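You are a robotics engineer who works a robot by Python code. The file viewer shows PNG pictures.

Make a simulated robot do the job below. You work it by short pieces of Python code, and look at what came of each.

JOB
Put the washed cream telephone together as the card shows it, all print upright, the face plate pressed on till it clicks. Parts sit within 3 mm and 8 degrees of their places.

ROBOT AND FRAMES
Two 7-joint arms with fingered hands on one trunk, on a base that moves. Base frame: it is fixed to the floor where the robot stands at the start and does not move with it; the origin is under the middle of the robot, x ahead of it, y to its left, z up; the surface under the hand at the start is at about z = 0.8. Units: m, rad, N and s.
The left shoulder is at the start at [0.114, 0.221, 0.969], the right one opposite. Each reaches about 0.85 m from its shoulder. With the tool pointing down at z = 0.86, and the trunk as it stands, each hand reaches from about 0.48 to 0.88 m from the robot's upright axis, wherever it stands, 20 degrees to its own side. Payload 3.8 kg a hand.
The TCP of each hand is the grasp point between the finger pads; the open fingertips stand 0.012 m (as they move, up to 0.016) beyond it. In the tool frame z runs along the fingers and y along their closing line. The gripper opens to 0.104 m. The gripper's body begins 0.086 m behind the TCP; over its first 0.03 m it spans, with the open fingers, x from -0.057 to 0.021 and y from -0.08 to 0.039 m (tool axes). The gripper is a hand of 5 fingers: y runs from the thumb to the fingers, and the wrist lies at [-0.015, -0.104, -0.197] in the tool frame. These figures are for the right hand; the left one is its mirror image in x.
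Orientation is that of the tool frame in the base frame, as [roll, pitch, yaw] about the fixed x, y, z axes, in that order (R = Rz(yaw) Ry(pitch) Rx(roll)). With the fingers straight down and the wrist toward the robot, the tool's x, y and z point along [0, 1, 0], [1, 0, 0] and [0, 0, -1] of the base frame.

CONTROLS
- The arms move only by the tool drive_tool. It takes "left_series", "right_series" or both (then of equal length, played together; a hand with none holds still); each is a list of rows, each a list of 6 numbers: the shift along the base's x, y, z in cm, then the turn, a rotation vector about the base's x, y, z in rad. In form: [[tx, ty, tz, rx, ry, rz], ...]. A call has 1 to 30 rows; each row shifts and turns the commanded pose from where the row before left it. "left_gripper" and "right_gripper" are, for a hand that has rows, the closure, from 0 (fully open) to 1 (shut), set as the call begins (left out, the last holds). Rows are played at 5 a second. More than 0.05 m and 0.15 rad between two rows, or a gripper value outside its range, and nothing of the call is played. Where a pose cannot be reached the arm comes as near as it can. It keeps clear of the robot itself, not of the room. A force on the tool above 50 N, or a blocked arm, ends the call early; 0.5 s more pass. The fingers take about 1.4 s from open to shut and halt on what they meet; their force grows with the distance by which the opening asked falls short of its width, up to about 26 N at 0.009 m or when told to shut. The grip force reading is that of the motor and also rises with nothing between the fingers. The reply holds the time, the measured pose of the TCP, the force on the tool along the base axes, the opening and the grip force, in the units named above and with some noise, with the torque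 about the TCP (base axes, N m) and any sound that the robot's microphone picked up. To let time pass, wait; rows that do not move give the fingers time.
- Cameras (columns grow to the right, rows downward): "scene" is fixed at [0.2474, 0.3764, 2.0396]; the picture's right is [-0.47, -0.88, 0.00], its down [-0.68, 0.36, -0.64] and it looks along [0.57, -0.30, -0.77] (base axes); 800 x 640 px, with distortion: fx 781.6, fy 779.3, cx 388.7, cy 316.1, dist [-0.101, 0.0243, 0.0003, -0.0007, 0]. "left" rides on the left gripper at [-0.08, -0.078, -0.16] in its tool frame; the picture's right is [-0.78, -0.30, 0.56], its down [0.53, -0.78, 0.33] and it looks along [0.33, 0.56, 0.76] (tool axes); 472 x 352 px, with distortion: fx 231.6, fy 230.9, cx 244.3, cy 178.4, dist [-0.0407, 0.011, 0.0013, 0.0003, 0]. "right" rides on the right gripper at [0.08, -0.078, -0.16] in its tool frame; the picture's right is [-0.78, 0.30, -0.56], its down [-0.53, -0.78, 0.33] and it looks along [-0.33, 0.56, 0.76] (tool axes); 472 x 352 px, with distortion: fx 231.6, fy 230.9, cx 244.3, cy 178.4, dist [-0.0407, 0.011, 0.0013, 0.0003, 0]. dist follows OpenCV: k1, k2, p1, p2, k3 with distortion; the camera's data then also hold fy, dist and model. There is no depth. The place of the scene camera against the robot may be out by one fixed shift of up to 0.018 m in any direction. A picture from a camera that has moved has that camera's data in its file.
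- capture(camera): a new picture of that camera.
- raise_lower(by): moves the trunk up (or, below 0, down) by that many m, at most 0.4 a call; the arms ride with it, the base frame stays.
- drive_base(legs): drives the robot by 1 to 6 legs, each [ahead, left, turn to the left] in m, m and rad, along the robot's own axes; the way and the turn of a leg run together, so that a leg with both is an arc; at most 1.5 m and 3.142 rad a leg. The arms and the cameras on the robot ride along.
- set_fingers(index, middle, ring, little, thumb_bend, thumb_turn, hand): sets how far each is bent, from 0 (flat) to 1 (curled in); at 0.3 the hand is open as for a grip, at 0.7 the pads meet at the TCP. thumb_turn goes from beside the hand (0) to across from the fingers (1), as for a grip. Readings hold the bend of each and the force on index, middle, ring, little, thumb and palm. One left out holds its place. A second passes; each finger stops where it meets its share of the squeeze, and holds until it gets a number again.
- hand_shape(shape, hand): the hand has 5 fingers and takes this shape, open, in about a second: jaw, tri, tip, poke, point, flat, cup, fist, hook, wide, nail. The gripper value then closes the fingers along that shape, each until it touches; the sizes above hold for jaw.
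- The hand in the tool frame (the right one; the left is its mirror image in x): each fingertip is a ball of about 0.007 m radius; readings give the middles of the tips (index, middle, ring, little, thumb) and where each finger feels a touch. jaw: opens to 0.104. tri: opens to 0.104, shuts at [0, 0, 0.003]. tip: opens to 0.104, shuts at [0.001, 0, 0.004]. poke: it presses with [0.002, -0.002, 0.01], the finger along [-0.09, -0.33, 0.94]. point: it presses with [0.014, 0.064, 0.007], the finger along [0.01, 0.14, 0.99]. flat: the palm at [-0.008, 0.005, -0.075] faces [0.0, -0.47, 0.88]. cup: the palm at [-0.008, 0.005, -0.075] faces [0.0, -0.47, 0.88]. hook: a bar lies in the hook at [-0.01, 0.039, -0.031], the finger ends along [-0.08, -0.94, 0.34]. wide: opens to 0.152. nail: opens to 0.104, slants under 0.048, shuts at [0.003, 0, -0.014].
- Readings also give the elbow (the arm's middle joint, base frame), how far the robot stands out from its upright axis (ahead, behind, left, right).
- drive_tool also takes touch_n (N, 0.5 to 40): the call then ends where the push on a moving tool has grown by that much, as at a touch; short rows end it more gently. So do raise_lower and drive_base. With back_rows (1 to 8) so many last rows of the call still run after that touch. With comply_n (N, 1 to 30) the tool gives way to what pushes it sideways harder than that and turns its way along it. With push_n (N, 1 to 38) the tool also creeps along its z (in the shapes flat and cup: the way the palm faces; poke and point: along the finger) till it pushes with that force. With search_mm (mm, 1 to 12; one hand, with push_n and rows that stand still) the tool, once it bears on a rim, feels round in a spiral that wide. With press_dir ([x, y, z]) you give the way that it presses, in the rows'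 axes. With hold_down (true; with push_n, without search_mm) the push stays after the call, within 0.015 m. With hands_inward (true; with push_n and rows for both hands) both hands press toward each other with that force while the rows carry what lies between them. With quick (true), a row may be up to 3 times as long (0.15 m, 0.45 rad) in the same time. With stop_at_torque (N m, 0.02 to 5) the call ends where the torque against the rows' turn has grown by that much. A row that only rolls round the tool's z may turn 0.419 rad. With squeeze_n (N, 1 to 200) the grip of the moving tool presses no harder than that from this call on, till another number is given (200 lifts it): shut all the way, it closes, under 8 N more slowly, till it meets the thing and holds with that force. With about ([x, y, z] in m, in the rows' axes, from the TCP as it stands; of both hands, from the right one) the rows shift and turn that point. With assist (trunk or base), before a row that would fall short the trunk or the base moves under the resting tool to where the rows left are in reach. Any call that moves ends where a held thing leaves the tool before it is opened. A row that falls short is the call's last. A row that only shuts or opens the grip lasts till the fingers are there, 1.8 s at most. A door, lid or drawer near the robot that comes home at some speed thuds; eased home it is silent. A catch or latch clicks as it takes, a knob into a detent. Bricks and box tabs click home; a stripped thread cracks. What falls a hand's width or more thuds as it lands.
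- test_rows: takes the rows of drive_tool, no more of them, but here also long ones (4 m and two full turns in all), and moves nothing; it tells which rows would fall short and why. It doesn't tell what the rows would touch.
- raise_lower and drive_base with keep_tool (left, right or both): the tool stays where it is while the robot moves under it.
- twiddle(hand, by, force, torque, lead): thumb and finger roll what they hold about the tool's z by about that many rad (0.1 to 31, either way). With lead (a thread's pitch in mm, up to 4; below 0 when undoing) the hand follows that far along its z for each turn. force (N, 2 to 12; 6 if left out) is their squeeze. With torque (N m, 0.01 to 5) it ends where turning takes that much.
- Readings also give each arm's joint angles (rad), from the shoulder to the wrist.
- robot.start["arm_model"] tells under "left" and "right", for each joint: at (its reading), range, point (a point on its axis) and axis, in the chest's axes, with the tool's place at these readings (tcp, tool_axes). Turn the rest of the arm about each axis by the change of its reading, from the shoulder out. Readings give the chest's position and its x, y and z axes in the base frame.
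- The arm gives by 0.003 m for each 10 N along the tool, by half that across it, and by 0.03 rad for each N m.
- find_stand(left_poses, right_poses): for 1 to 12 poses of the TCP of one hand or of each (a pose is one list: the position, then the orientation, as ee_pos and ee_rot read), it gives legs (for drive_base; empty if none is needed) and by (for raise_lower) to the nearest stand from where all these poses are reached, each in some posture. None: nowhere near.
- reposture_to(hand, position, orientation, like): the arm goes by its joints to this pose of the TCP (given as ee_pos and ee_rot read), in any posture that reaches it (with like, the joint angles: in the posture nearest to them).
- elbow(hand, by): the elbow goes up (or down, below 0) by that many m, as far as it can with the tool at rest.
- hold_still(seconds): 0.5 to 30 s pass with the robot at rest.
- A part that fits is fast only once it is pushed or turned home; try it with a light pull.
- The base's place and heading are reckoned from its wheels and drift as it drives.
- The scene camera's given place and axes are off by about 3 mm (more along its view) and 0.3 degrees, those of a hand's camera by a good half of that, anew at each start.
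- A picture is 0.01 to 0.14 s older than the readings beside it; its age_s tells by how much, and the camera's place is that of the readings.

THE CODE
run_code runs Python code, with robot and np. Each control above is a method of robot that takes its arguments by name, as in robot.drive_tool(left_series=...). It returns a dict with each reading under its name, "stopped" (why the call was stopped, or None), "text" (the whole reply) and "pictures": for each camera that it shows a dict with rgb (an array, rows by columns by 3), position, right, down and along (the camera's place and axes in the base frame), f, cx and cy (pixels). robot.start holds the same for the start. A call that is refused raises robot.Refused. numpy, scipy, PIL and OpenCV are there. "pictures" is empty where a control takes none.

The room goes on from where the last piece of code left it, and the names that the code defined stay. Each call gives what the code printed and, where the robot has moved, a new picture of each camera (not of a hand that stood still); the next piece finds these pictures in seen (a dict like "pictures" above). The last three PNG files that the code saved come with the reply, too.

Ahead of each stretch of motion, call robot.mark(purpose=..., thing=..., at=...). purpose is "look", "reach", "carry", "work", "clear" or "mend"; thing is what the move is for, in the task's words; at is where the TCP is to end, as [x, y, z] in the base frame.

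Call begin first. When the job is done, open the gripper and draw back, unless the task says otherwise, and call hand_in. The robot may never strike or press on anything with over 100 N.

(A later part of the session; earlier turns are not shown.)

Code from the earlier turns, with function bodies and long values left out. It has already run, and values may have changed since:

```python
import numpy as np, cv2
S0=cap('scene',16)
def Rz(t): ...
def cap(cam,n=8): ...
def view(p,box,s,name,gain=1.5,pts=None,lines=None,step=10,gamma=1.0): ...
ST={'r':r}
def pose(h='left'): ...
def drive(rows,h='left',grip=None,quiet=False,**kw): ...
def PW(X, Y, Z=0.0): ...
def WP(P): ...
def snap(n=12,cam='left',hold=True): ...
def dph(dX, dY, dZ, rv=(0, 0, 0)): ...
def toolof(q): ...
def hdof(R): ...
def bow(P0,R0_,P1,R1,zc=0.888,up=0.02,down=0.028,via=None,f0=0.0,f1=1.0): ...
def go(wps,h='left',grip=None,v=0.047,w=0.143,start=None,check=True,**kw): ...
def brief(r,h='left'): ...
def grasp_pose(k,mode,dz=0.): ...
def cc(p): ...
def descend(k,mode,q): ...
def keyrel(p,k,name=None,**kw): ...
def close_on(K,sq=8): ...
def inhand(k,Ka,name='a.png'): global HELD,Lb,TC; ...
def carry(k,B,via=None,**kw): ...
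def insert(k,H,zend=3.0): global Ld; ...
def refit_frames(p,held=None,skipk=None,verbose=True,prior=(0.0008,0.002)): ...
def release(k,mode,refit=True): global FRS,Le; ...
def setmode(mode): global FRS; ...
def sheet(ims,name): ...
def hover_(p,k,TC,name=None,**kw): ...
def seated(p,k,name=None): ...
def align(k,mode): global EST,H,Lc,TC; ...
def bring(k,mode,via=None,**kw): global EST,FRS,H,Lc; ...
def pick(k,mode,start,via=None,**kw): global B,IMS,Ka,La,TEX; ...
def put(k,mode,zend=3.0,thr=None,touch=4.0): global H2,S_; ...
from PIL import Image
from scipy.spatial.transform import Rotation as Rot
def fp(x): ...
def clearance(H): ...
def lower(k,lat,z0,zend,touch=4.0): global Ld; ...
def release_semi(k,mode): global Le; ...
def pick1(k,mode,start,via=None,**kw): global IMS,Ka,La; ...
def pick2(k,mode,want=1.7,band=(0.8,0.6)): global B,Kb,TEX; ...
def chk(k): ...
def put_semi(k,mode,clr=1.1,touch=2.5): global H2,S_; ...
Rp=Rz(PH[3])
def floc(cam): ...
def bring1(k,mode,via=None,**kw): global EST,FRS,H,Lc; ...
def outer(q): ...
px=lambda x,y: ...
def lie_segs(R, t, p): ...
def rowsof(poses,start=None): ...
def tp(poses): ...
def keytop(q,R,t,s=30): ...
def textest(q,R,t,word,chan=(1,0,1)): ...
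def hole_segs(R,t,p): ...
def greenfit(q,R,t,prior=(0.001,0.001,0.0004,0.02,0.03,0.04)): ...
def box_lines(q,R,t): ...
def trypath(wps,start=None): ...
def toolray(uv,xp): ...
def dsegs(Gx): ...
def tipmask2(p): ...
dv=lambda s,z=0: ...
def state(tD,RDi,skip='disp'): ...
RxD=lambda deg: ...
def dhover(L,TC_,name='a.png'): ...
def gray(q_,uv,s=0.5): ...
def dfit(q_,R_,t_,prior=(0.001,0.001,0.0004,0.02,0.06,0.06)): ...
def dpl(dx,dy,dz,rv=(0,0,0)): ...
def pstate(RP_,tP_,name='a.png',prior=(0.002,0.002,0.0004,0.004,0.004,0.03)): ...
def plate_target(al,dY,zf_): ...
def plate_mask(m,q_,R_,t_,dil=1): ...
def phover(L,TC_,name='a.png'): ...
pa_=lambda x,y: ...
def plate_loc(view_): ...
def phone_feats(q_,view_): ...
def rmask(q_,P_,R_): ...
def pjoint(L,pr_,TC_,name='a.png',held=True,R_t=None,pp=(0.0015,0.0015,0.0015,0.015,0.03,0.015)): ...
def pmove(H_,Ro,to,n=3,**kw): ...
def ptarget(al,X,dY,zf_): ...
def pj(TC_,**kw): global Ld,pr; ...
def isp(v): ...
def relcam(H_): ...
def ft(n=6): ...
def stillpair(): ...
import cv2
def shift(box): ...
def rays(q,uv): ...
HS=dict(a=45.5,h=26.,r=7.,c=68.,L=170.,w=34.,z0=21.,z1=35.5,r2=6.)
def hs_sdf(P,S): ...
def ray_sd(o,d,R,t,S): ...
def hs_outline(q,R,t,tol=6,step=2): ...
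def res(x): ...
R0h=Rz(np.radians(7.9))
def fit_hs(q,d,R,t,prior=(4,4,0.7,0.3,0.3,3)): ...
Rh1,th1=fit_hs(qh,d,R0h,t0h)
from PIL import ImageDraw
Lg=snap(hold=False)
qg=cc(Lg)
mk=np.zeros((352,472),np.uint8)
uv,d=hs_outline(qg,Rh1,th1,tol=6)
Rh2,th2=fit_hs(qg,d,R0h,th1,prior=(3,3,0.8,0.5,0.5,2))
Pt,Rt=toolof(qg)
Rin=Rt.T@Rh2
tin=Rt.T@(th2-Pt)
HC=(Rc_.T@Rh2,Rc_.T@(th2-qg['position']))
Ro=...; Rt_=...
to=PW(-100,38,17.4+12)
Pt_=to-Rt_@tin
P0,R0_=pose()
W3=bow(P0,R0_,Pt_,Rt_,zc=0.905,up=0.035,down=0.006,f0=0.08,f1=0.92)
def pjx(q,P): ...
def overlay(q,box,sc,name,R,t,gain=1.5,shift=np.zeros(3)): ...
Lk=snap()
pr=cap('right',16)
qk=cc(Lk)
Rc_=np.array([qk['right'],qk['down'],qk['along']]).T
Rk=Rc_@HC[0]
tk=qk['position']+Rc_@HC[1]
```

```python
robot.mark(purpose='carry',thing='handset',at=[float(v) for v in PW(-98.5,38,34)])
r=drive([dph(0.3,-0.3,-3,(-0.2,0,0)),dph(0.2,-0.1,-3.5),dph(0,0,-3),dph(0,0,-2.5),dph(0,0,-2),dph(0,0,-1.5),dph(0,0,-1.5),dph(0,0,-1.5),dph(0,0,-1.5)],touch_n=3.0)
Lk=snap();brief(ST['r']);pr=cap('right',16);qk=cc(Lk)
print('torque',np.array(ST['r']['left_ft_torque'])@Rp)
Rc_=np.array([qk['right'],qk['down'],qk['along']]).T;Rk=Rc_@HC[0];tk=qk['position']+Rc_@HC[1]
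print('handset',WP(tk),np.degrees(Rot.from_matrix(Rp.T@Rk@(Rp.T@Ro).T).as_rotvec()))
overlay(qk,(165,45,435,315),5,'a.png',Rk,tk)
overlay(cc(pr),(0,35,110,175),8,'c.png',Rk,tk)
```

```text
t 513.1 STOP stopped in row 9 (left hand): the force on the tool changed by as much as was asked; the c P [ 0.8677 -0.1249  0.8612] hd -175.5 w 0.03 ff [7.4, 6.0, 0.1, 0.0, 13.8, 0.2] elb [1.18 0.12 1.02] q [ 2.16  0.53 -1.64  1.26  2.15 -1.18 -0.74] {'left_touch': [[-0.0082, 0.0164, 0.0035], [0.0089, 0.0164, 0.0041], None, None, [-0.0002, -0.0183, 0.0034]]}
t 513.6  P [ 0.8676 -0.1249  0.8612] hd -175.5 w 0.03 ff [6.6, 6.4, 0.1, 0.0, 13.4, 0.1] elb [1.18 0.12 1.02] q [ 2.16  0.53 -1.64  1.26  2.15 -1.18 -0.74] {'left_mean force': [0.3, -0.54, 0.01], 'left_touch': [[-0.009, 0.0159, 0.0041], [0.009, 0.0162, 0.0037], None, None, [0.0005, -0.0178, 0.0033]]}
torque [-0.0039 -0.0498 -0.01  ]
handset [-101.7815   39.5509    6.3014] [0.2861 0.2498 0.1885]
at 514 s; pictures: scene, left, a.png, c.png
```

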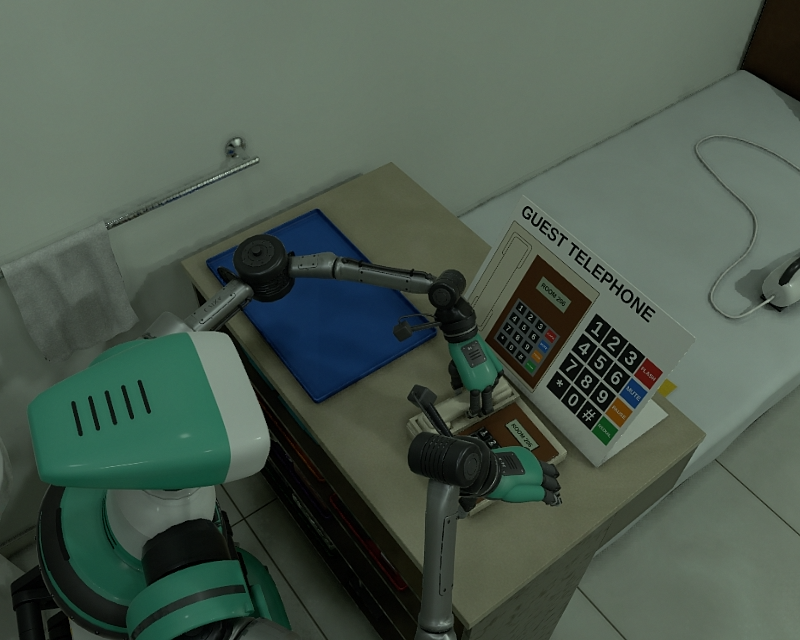

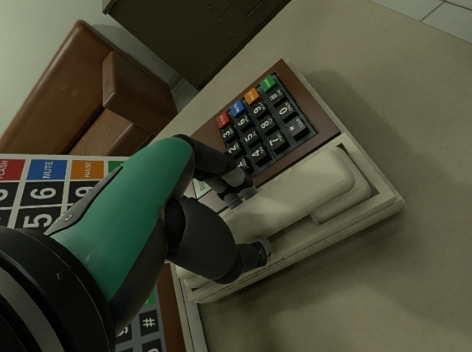

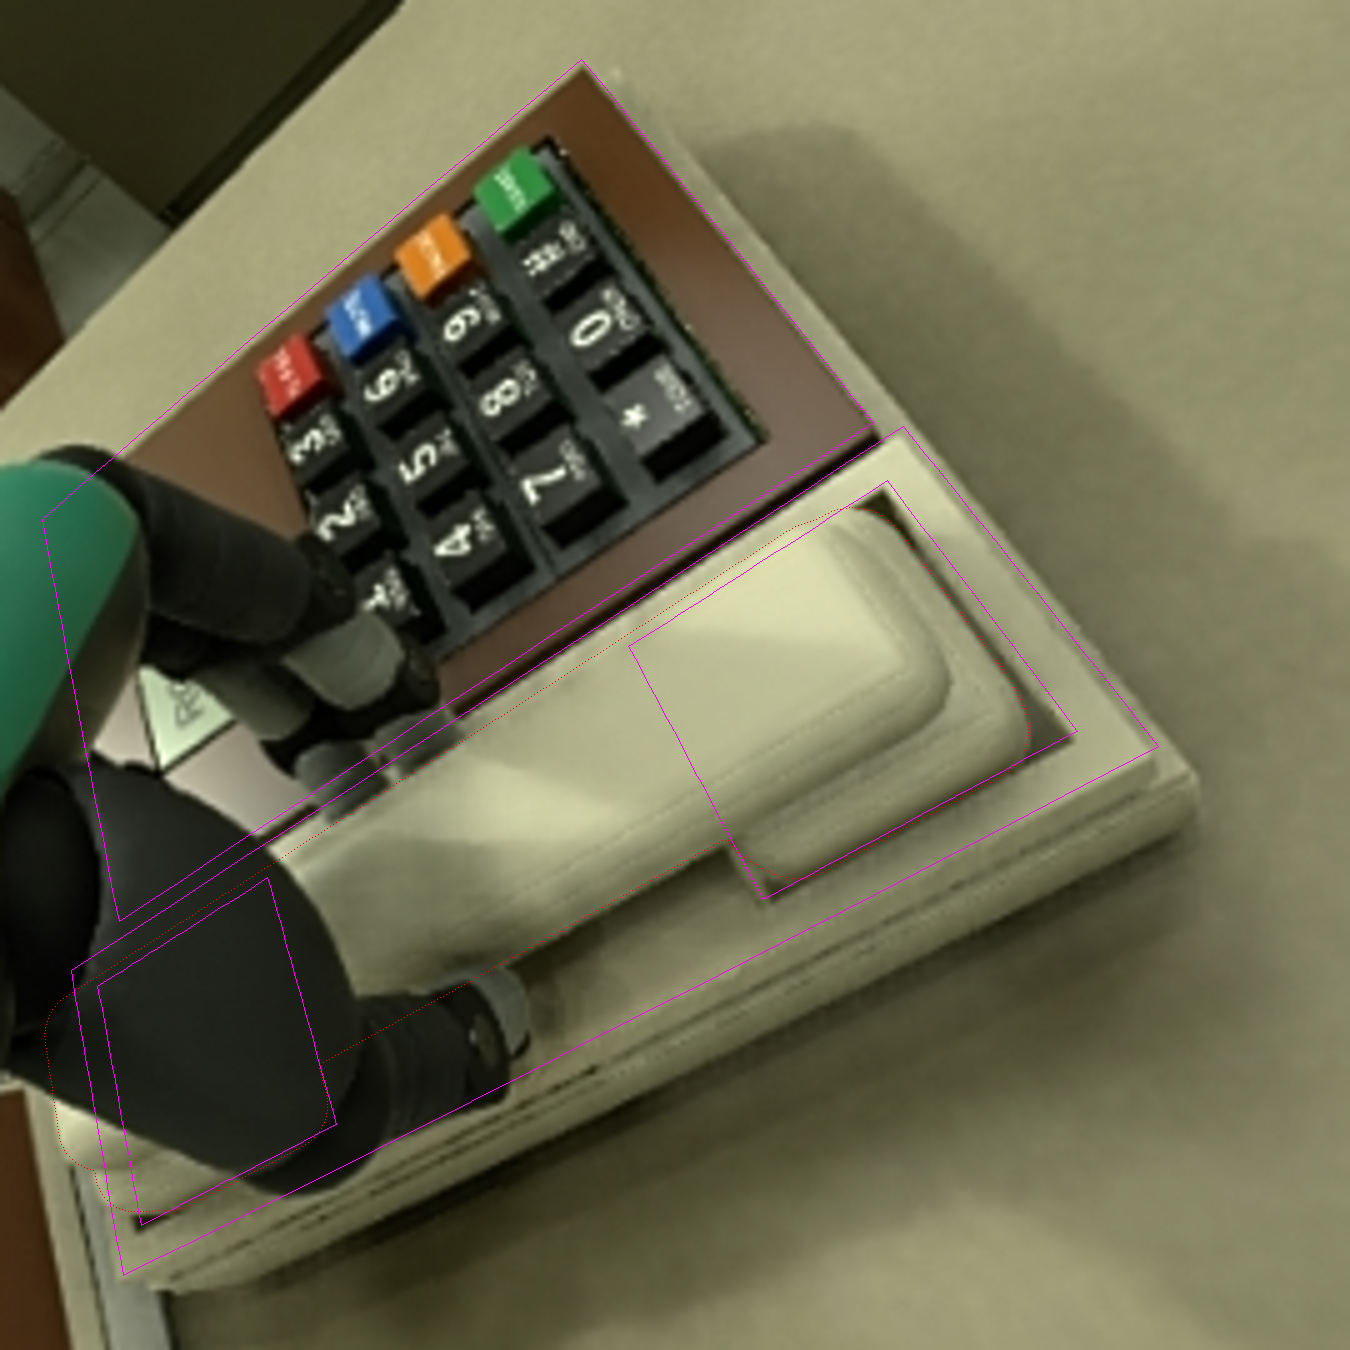

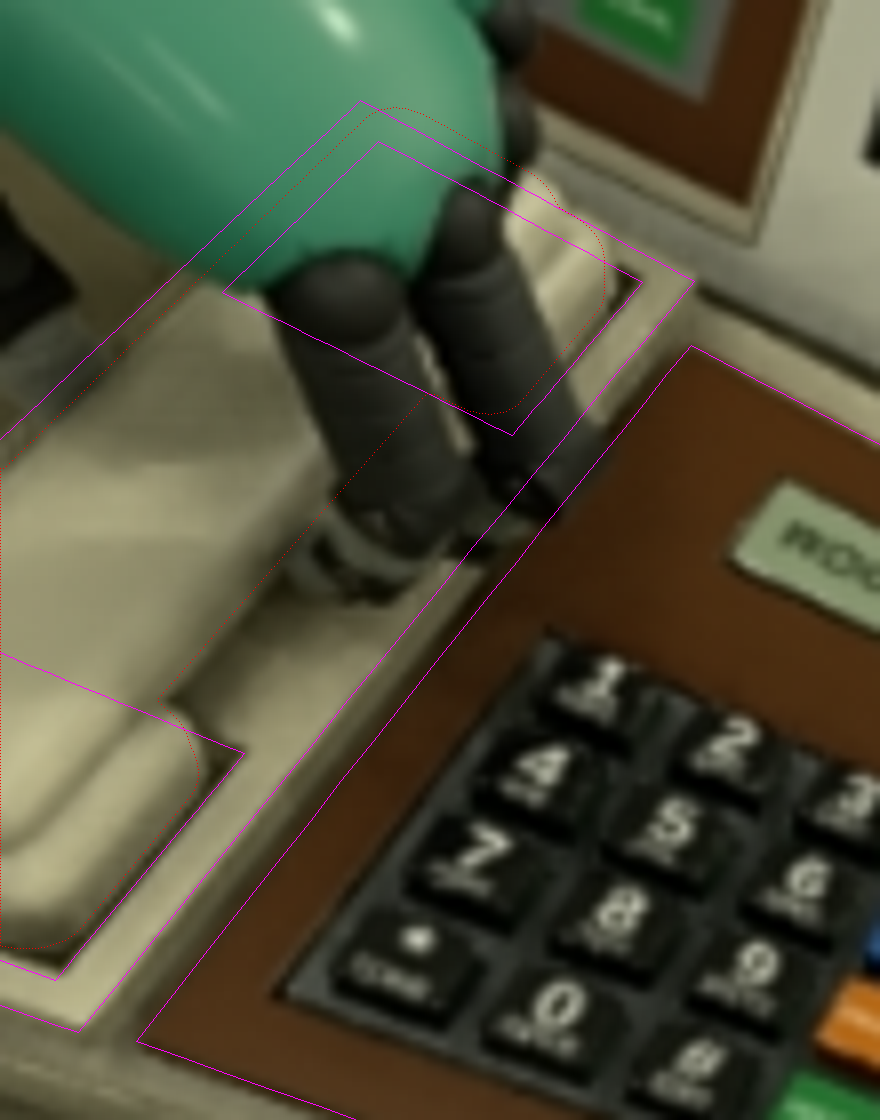

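```python
P0,R0_=pose()
Pend=P0+np.array([0.07,0.05,0.15])
robot.mark(purpose='clear',thing='handset',at=[float(v) for v in Pend])
r=drive([[0]*6,[0]*6,[0,0,0.1,0,0,0],[0,0,1.2,0,0,0],[0,0,2.2,0,0,0]],grip=0.45,squeeze_n=200)
rows=[[0.4,0.3,3.0,0,0,0.04],[1.3,0.9,3.2,0,0,0.09],[2.0,1.4,2.6,0,0,0.11],[2.0,1.5,1.8,0,0,0.10],[1.3,0.9,0.9,0,0,0.06]]
print(robot.test_rows(left_series=rows)['text'][:80])
r=drive(rows,grip=0.0)
Lf=snap();pr=cap('right',20);Sf=cap('scene',10);qf=cc(Lf)
view(pr,(0,30,180,220),6,'c.png',1.4)
view(Lf,(140,40,440,320),4,'a.png',1.6)
view(Sf,(390,330,600,530),5,'b.png',1.8)
```

```text
t 516.1  P [ 0.8675 -0.1211  0.8935] hd -175.5 w 0.0565 ff [0.0, 0.1, 0.0, 0.0, 0.0, 0.0] elb [1.18 0.12 1.04] q [ 2.2   0.52 -1.61  1.24  2.15 -1.24 -0.72] 
every row is in reach
left fingertips at the last pose, as now bent (base frame)
t 517.7  P [ 0.9371 -0.0737  1.0051] hd -152.7 w 0.1004 ff [0.0, 0.0, 0.0, 0.1, 0.0, 0.1] elb [1.25 0.17 1.09] q [ 2.5   0.78 -1.64  1.53  2.09 -1.28 -0.21]
at 518 s; pictures: scene, left, c.png, a.png, b.png
```

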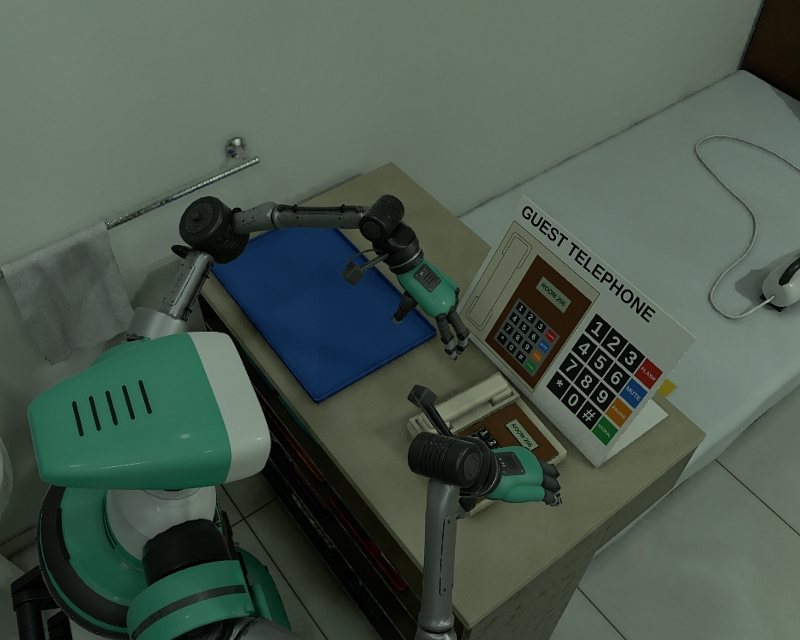

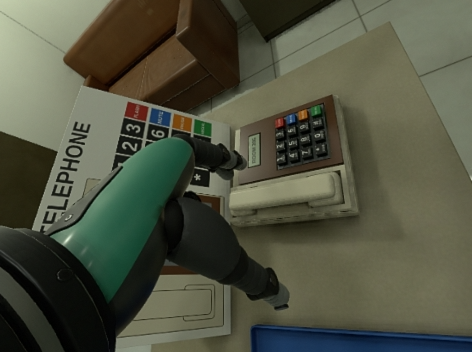

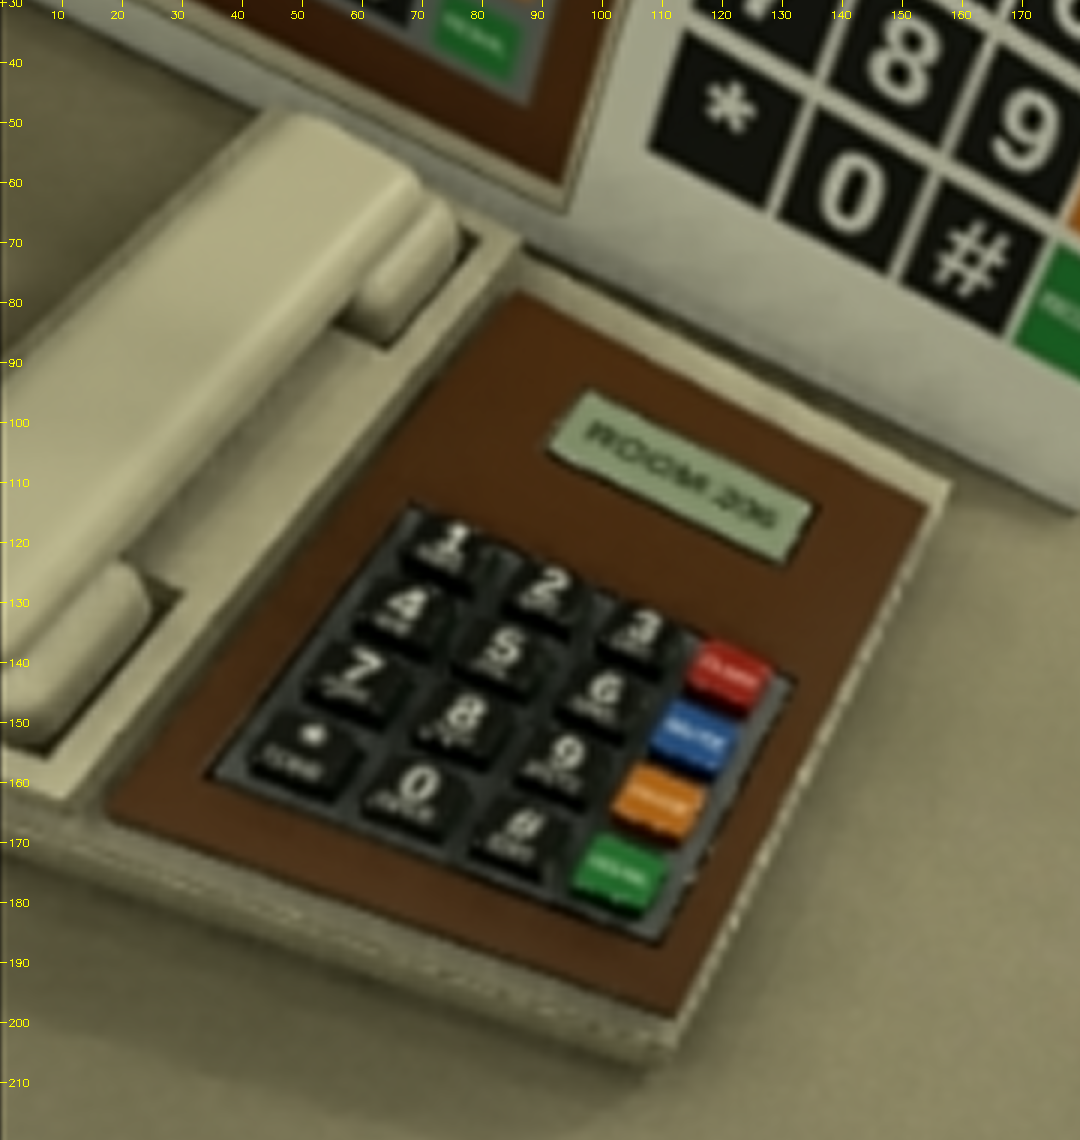

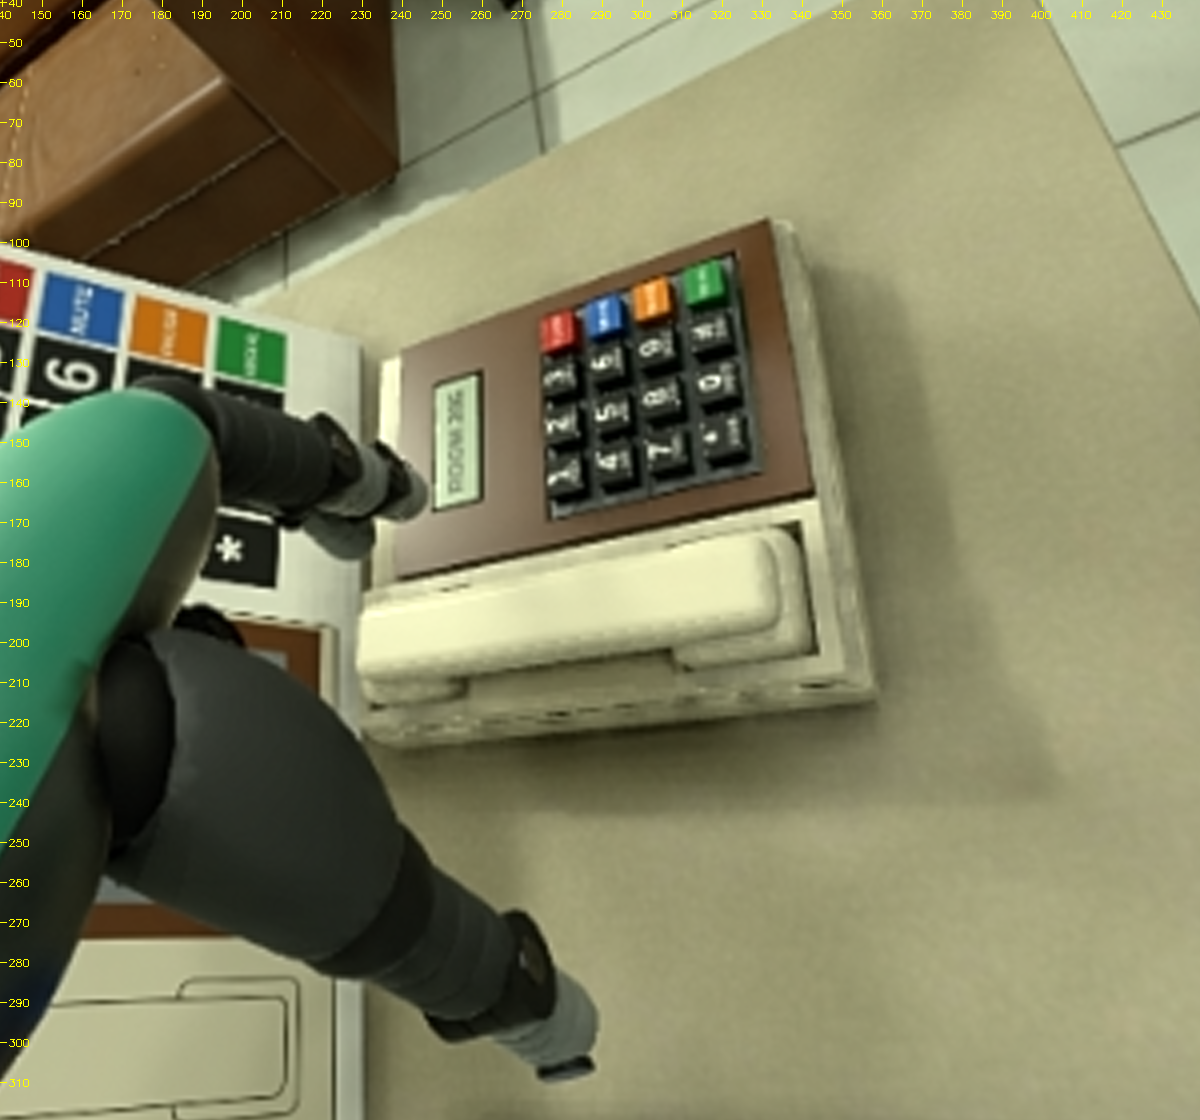

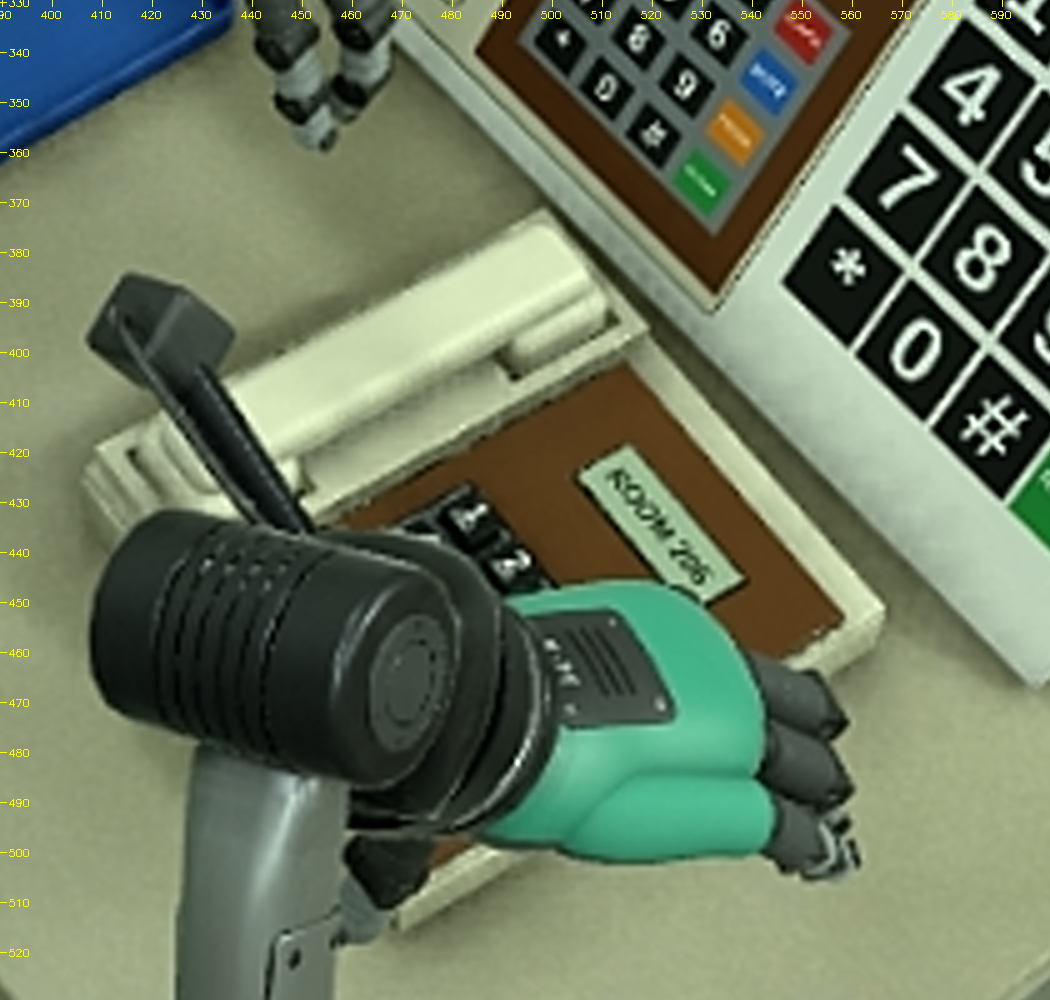

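```python
overlay(cc(pr),(0,35,170,215),6,'a.png',Ro,PW(-100,38,5.6))
A=np.asarray(S0['rgb']).astype(float);B=np.asarray(Sf['rgb']).astype(float)
im=Image.fromarray(np.clip(np.concatenate([A[140:560,160:720],B[140:560,160:720]],1)*1.6,0,255).astype(np.uint8));im.save('b.png')
```

```text
at 518 s; pictures: a.png, b.png
```

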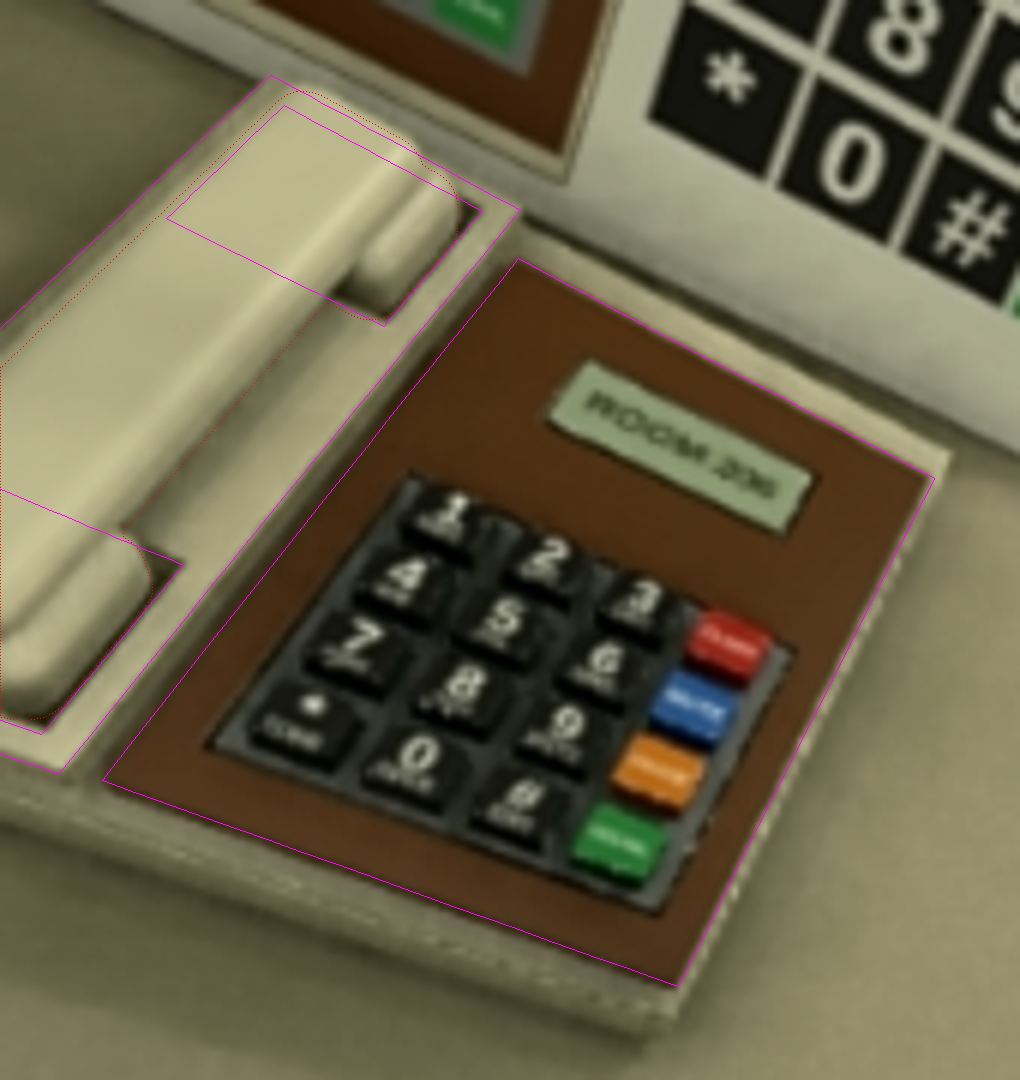

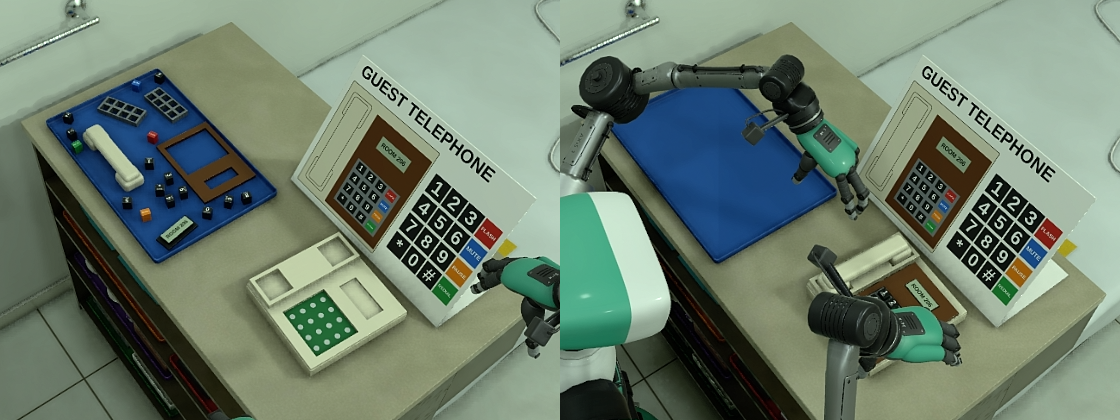

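Request:
hand_in()

```text
Handed in.
```

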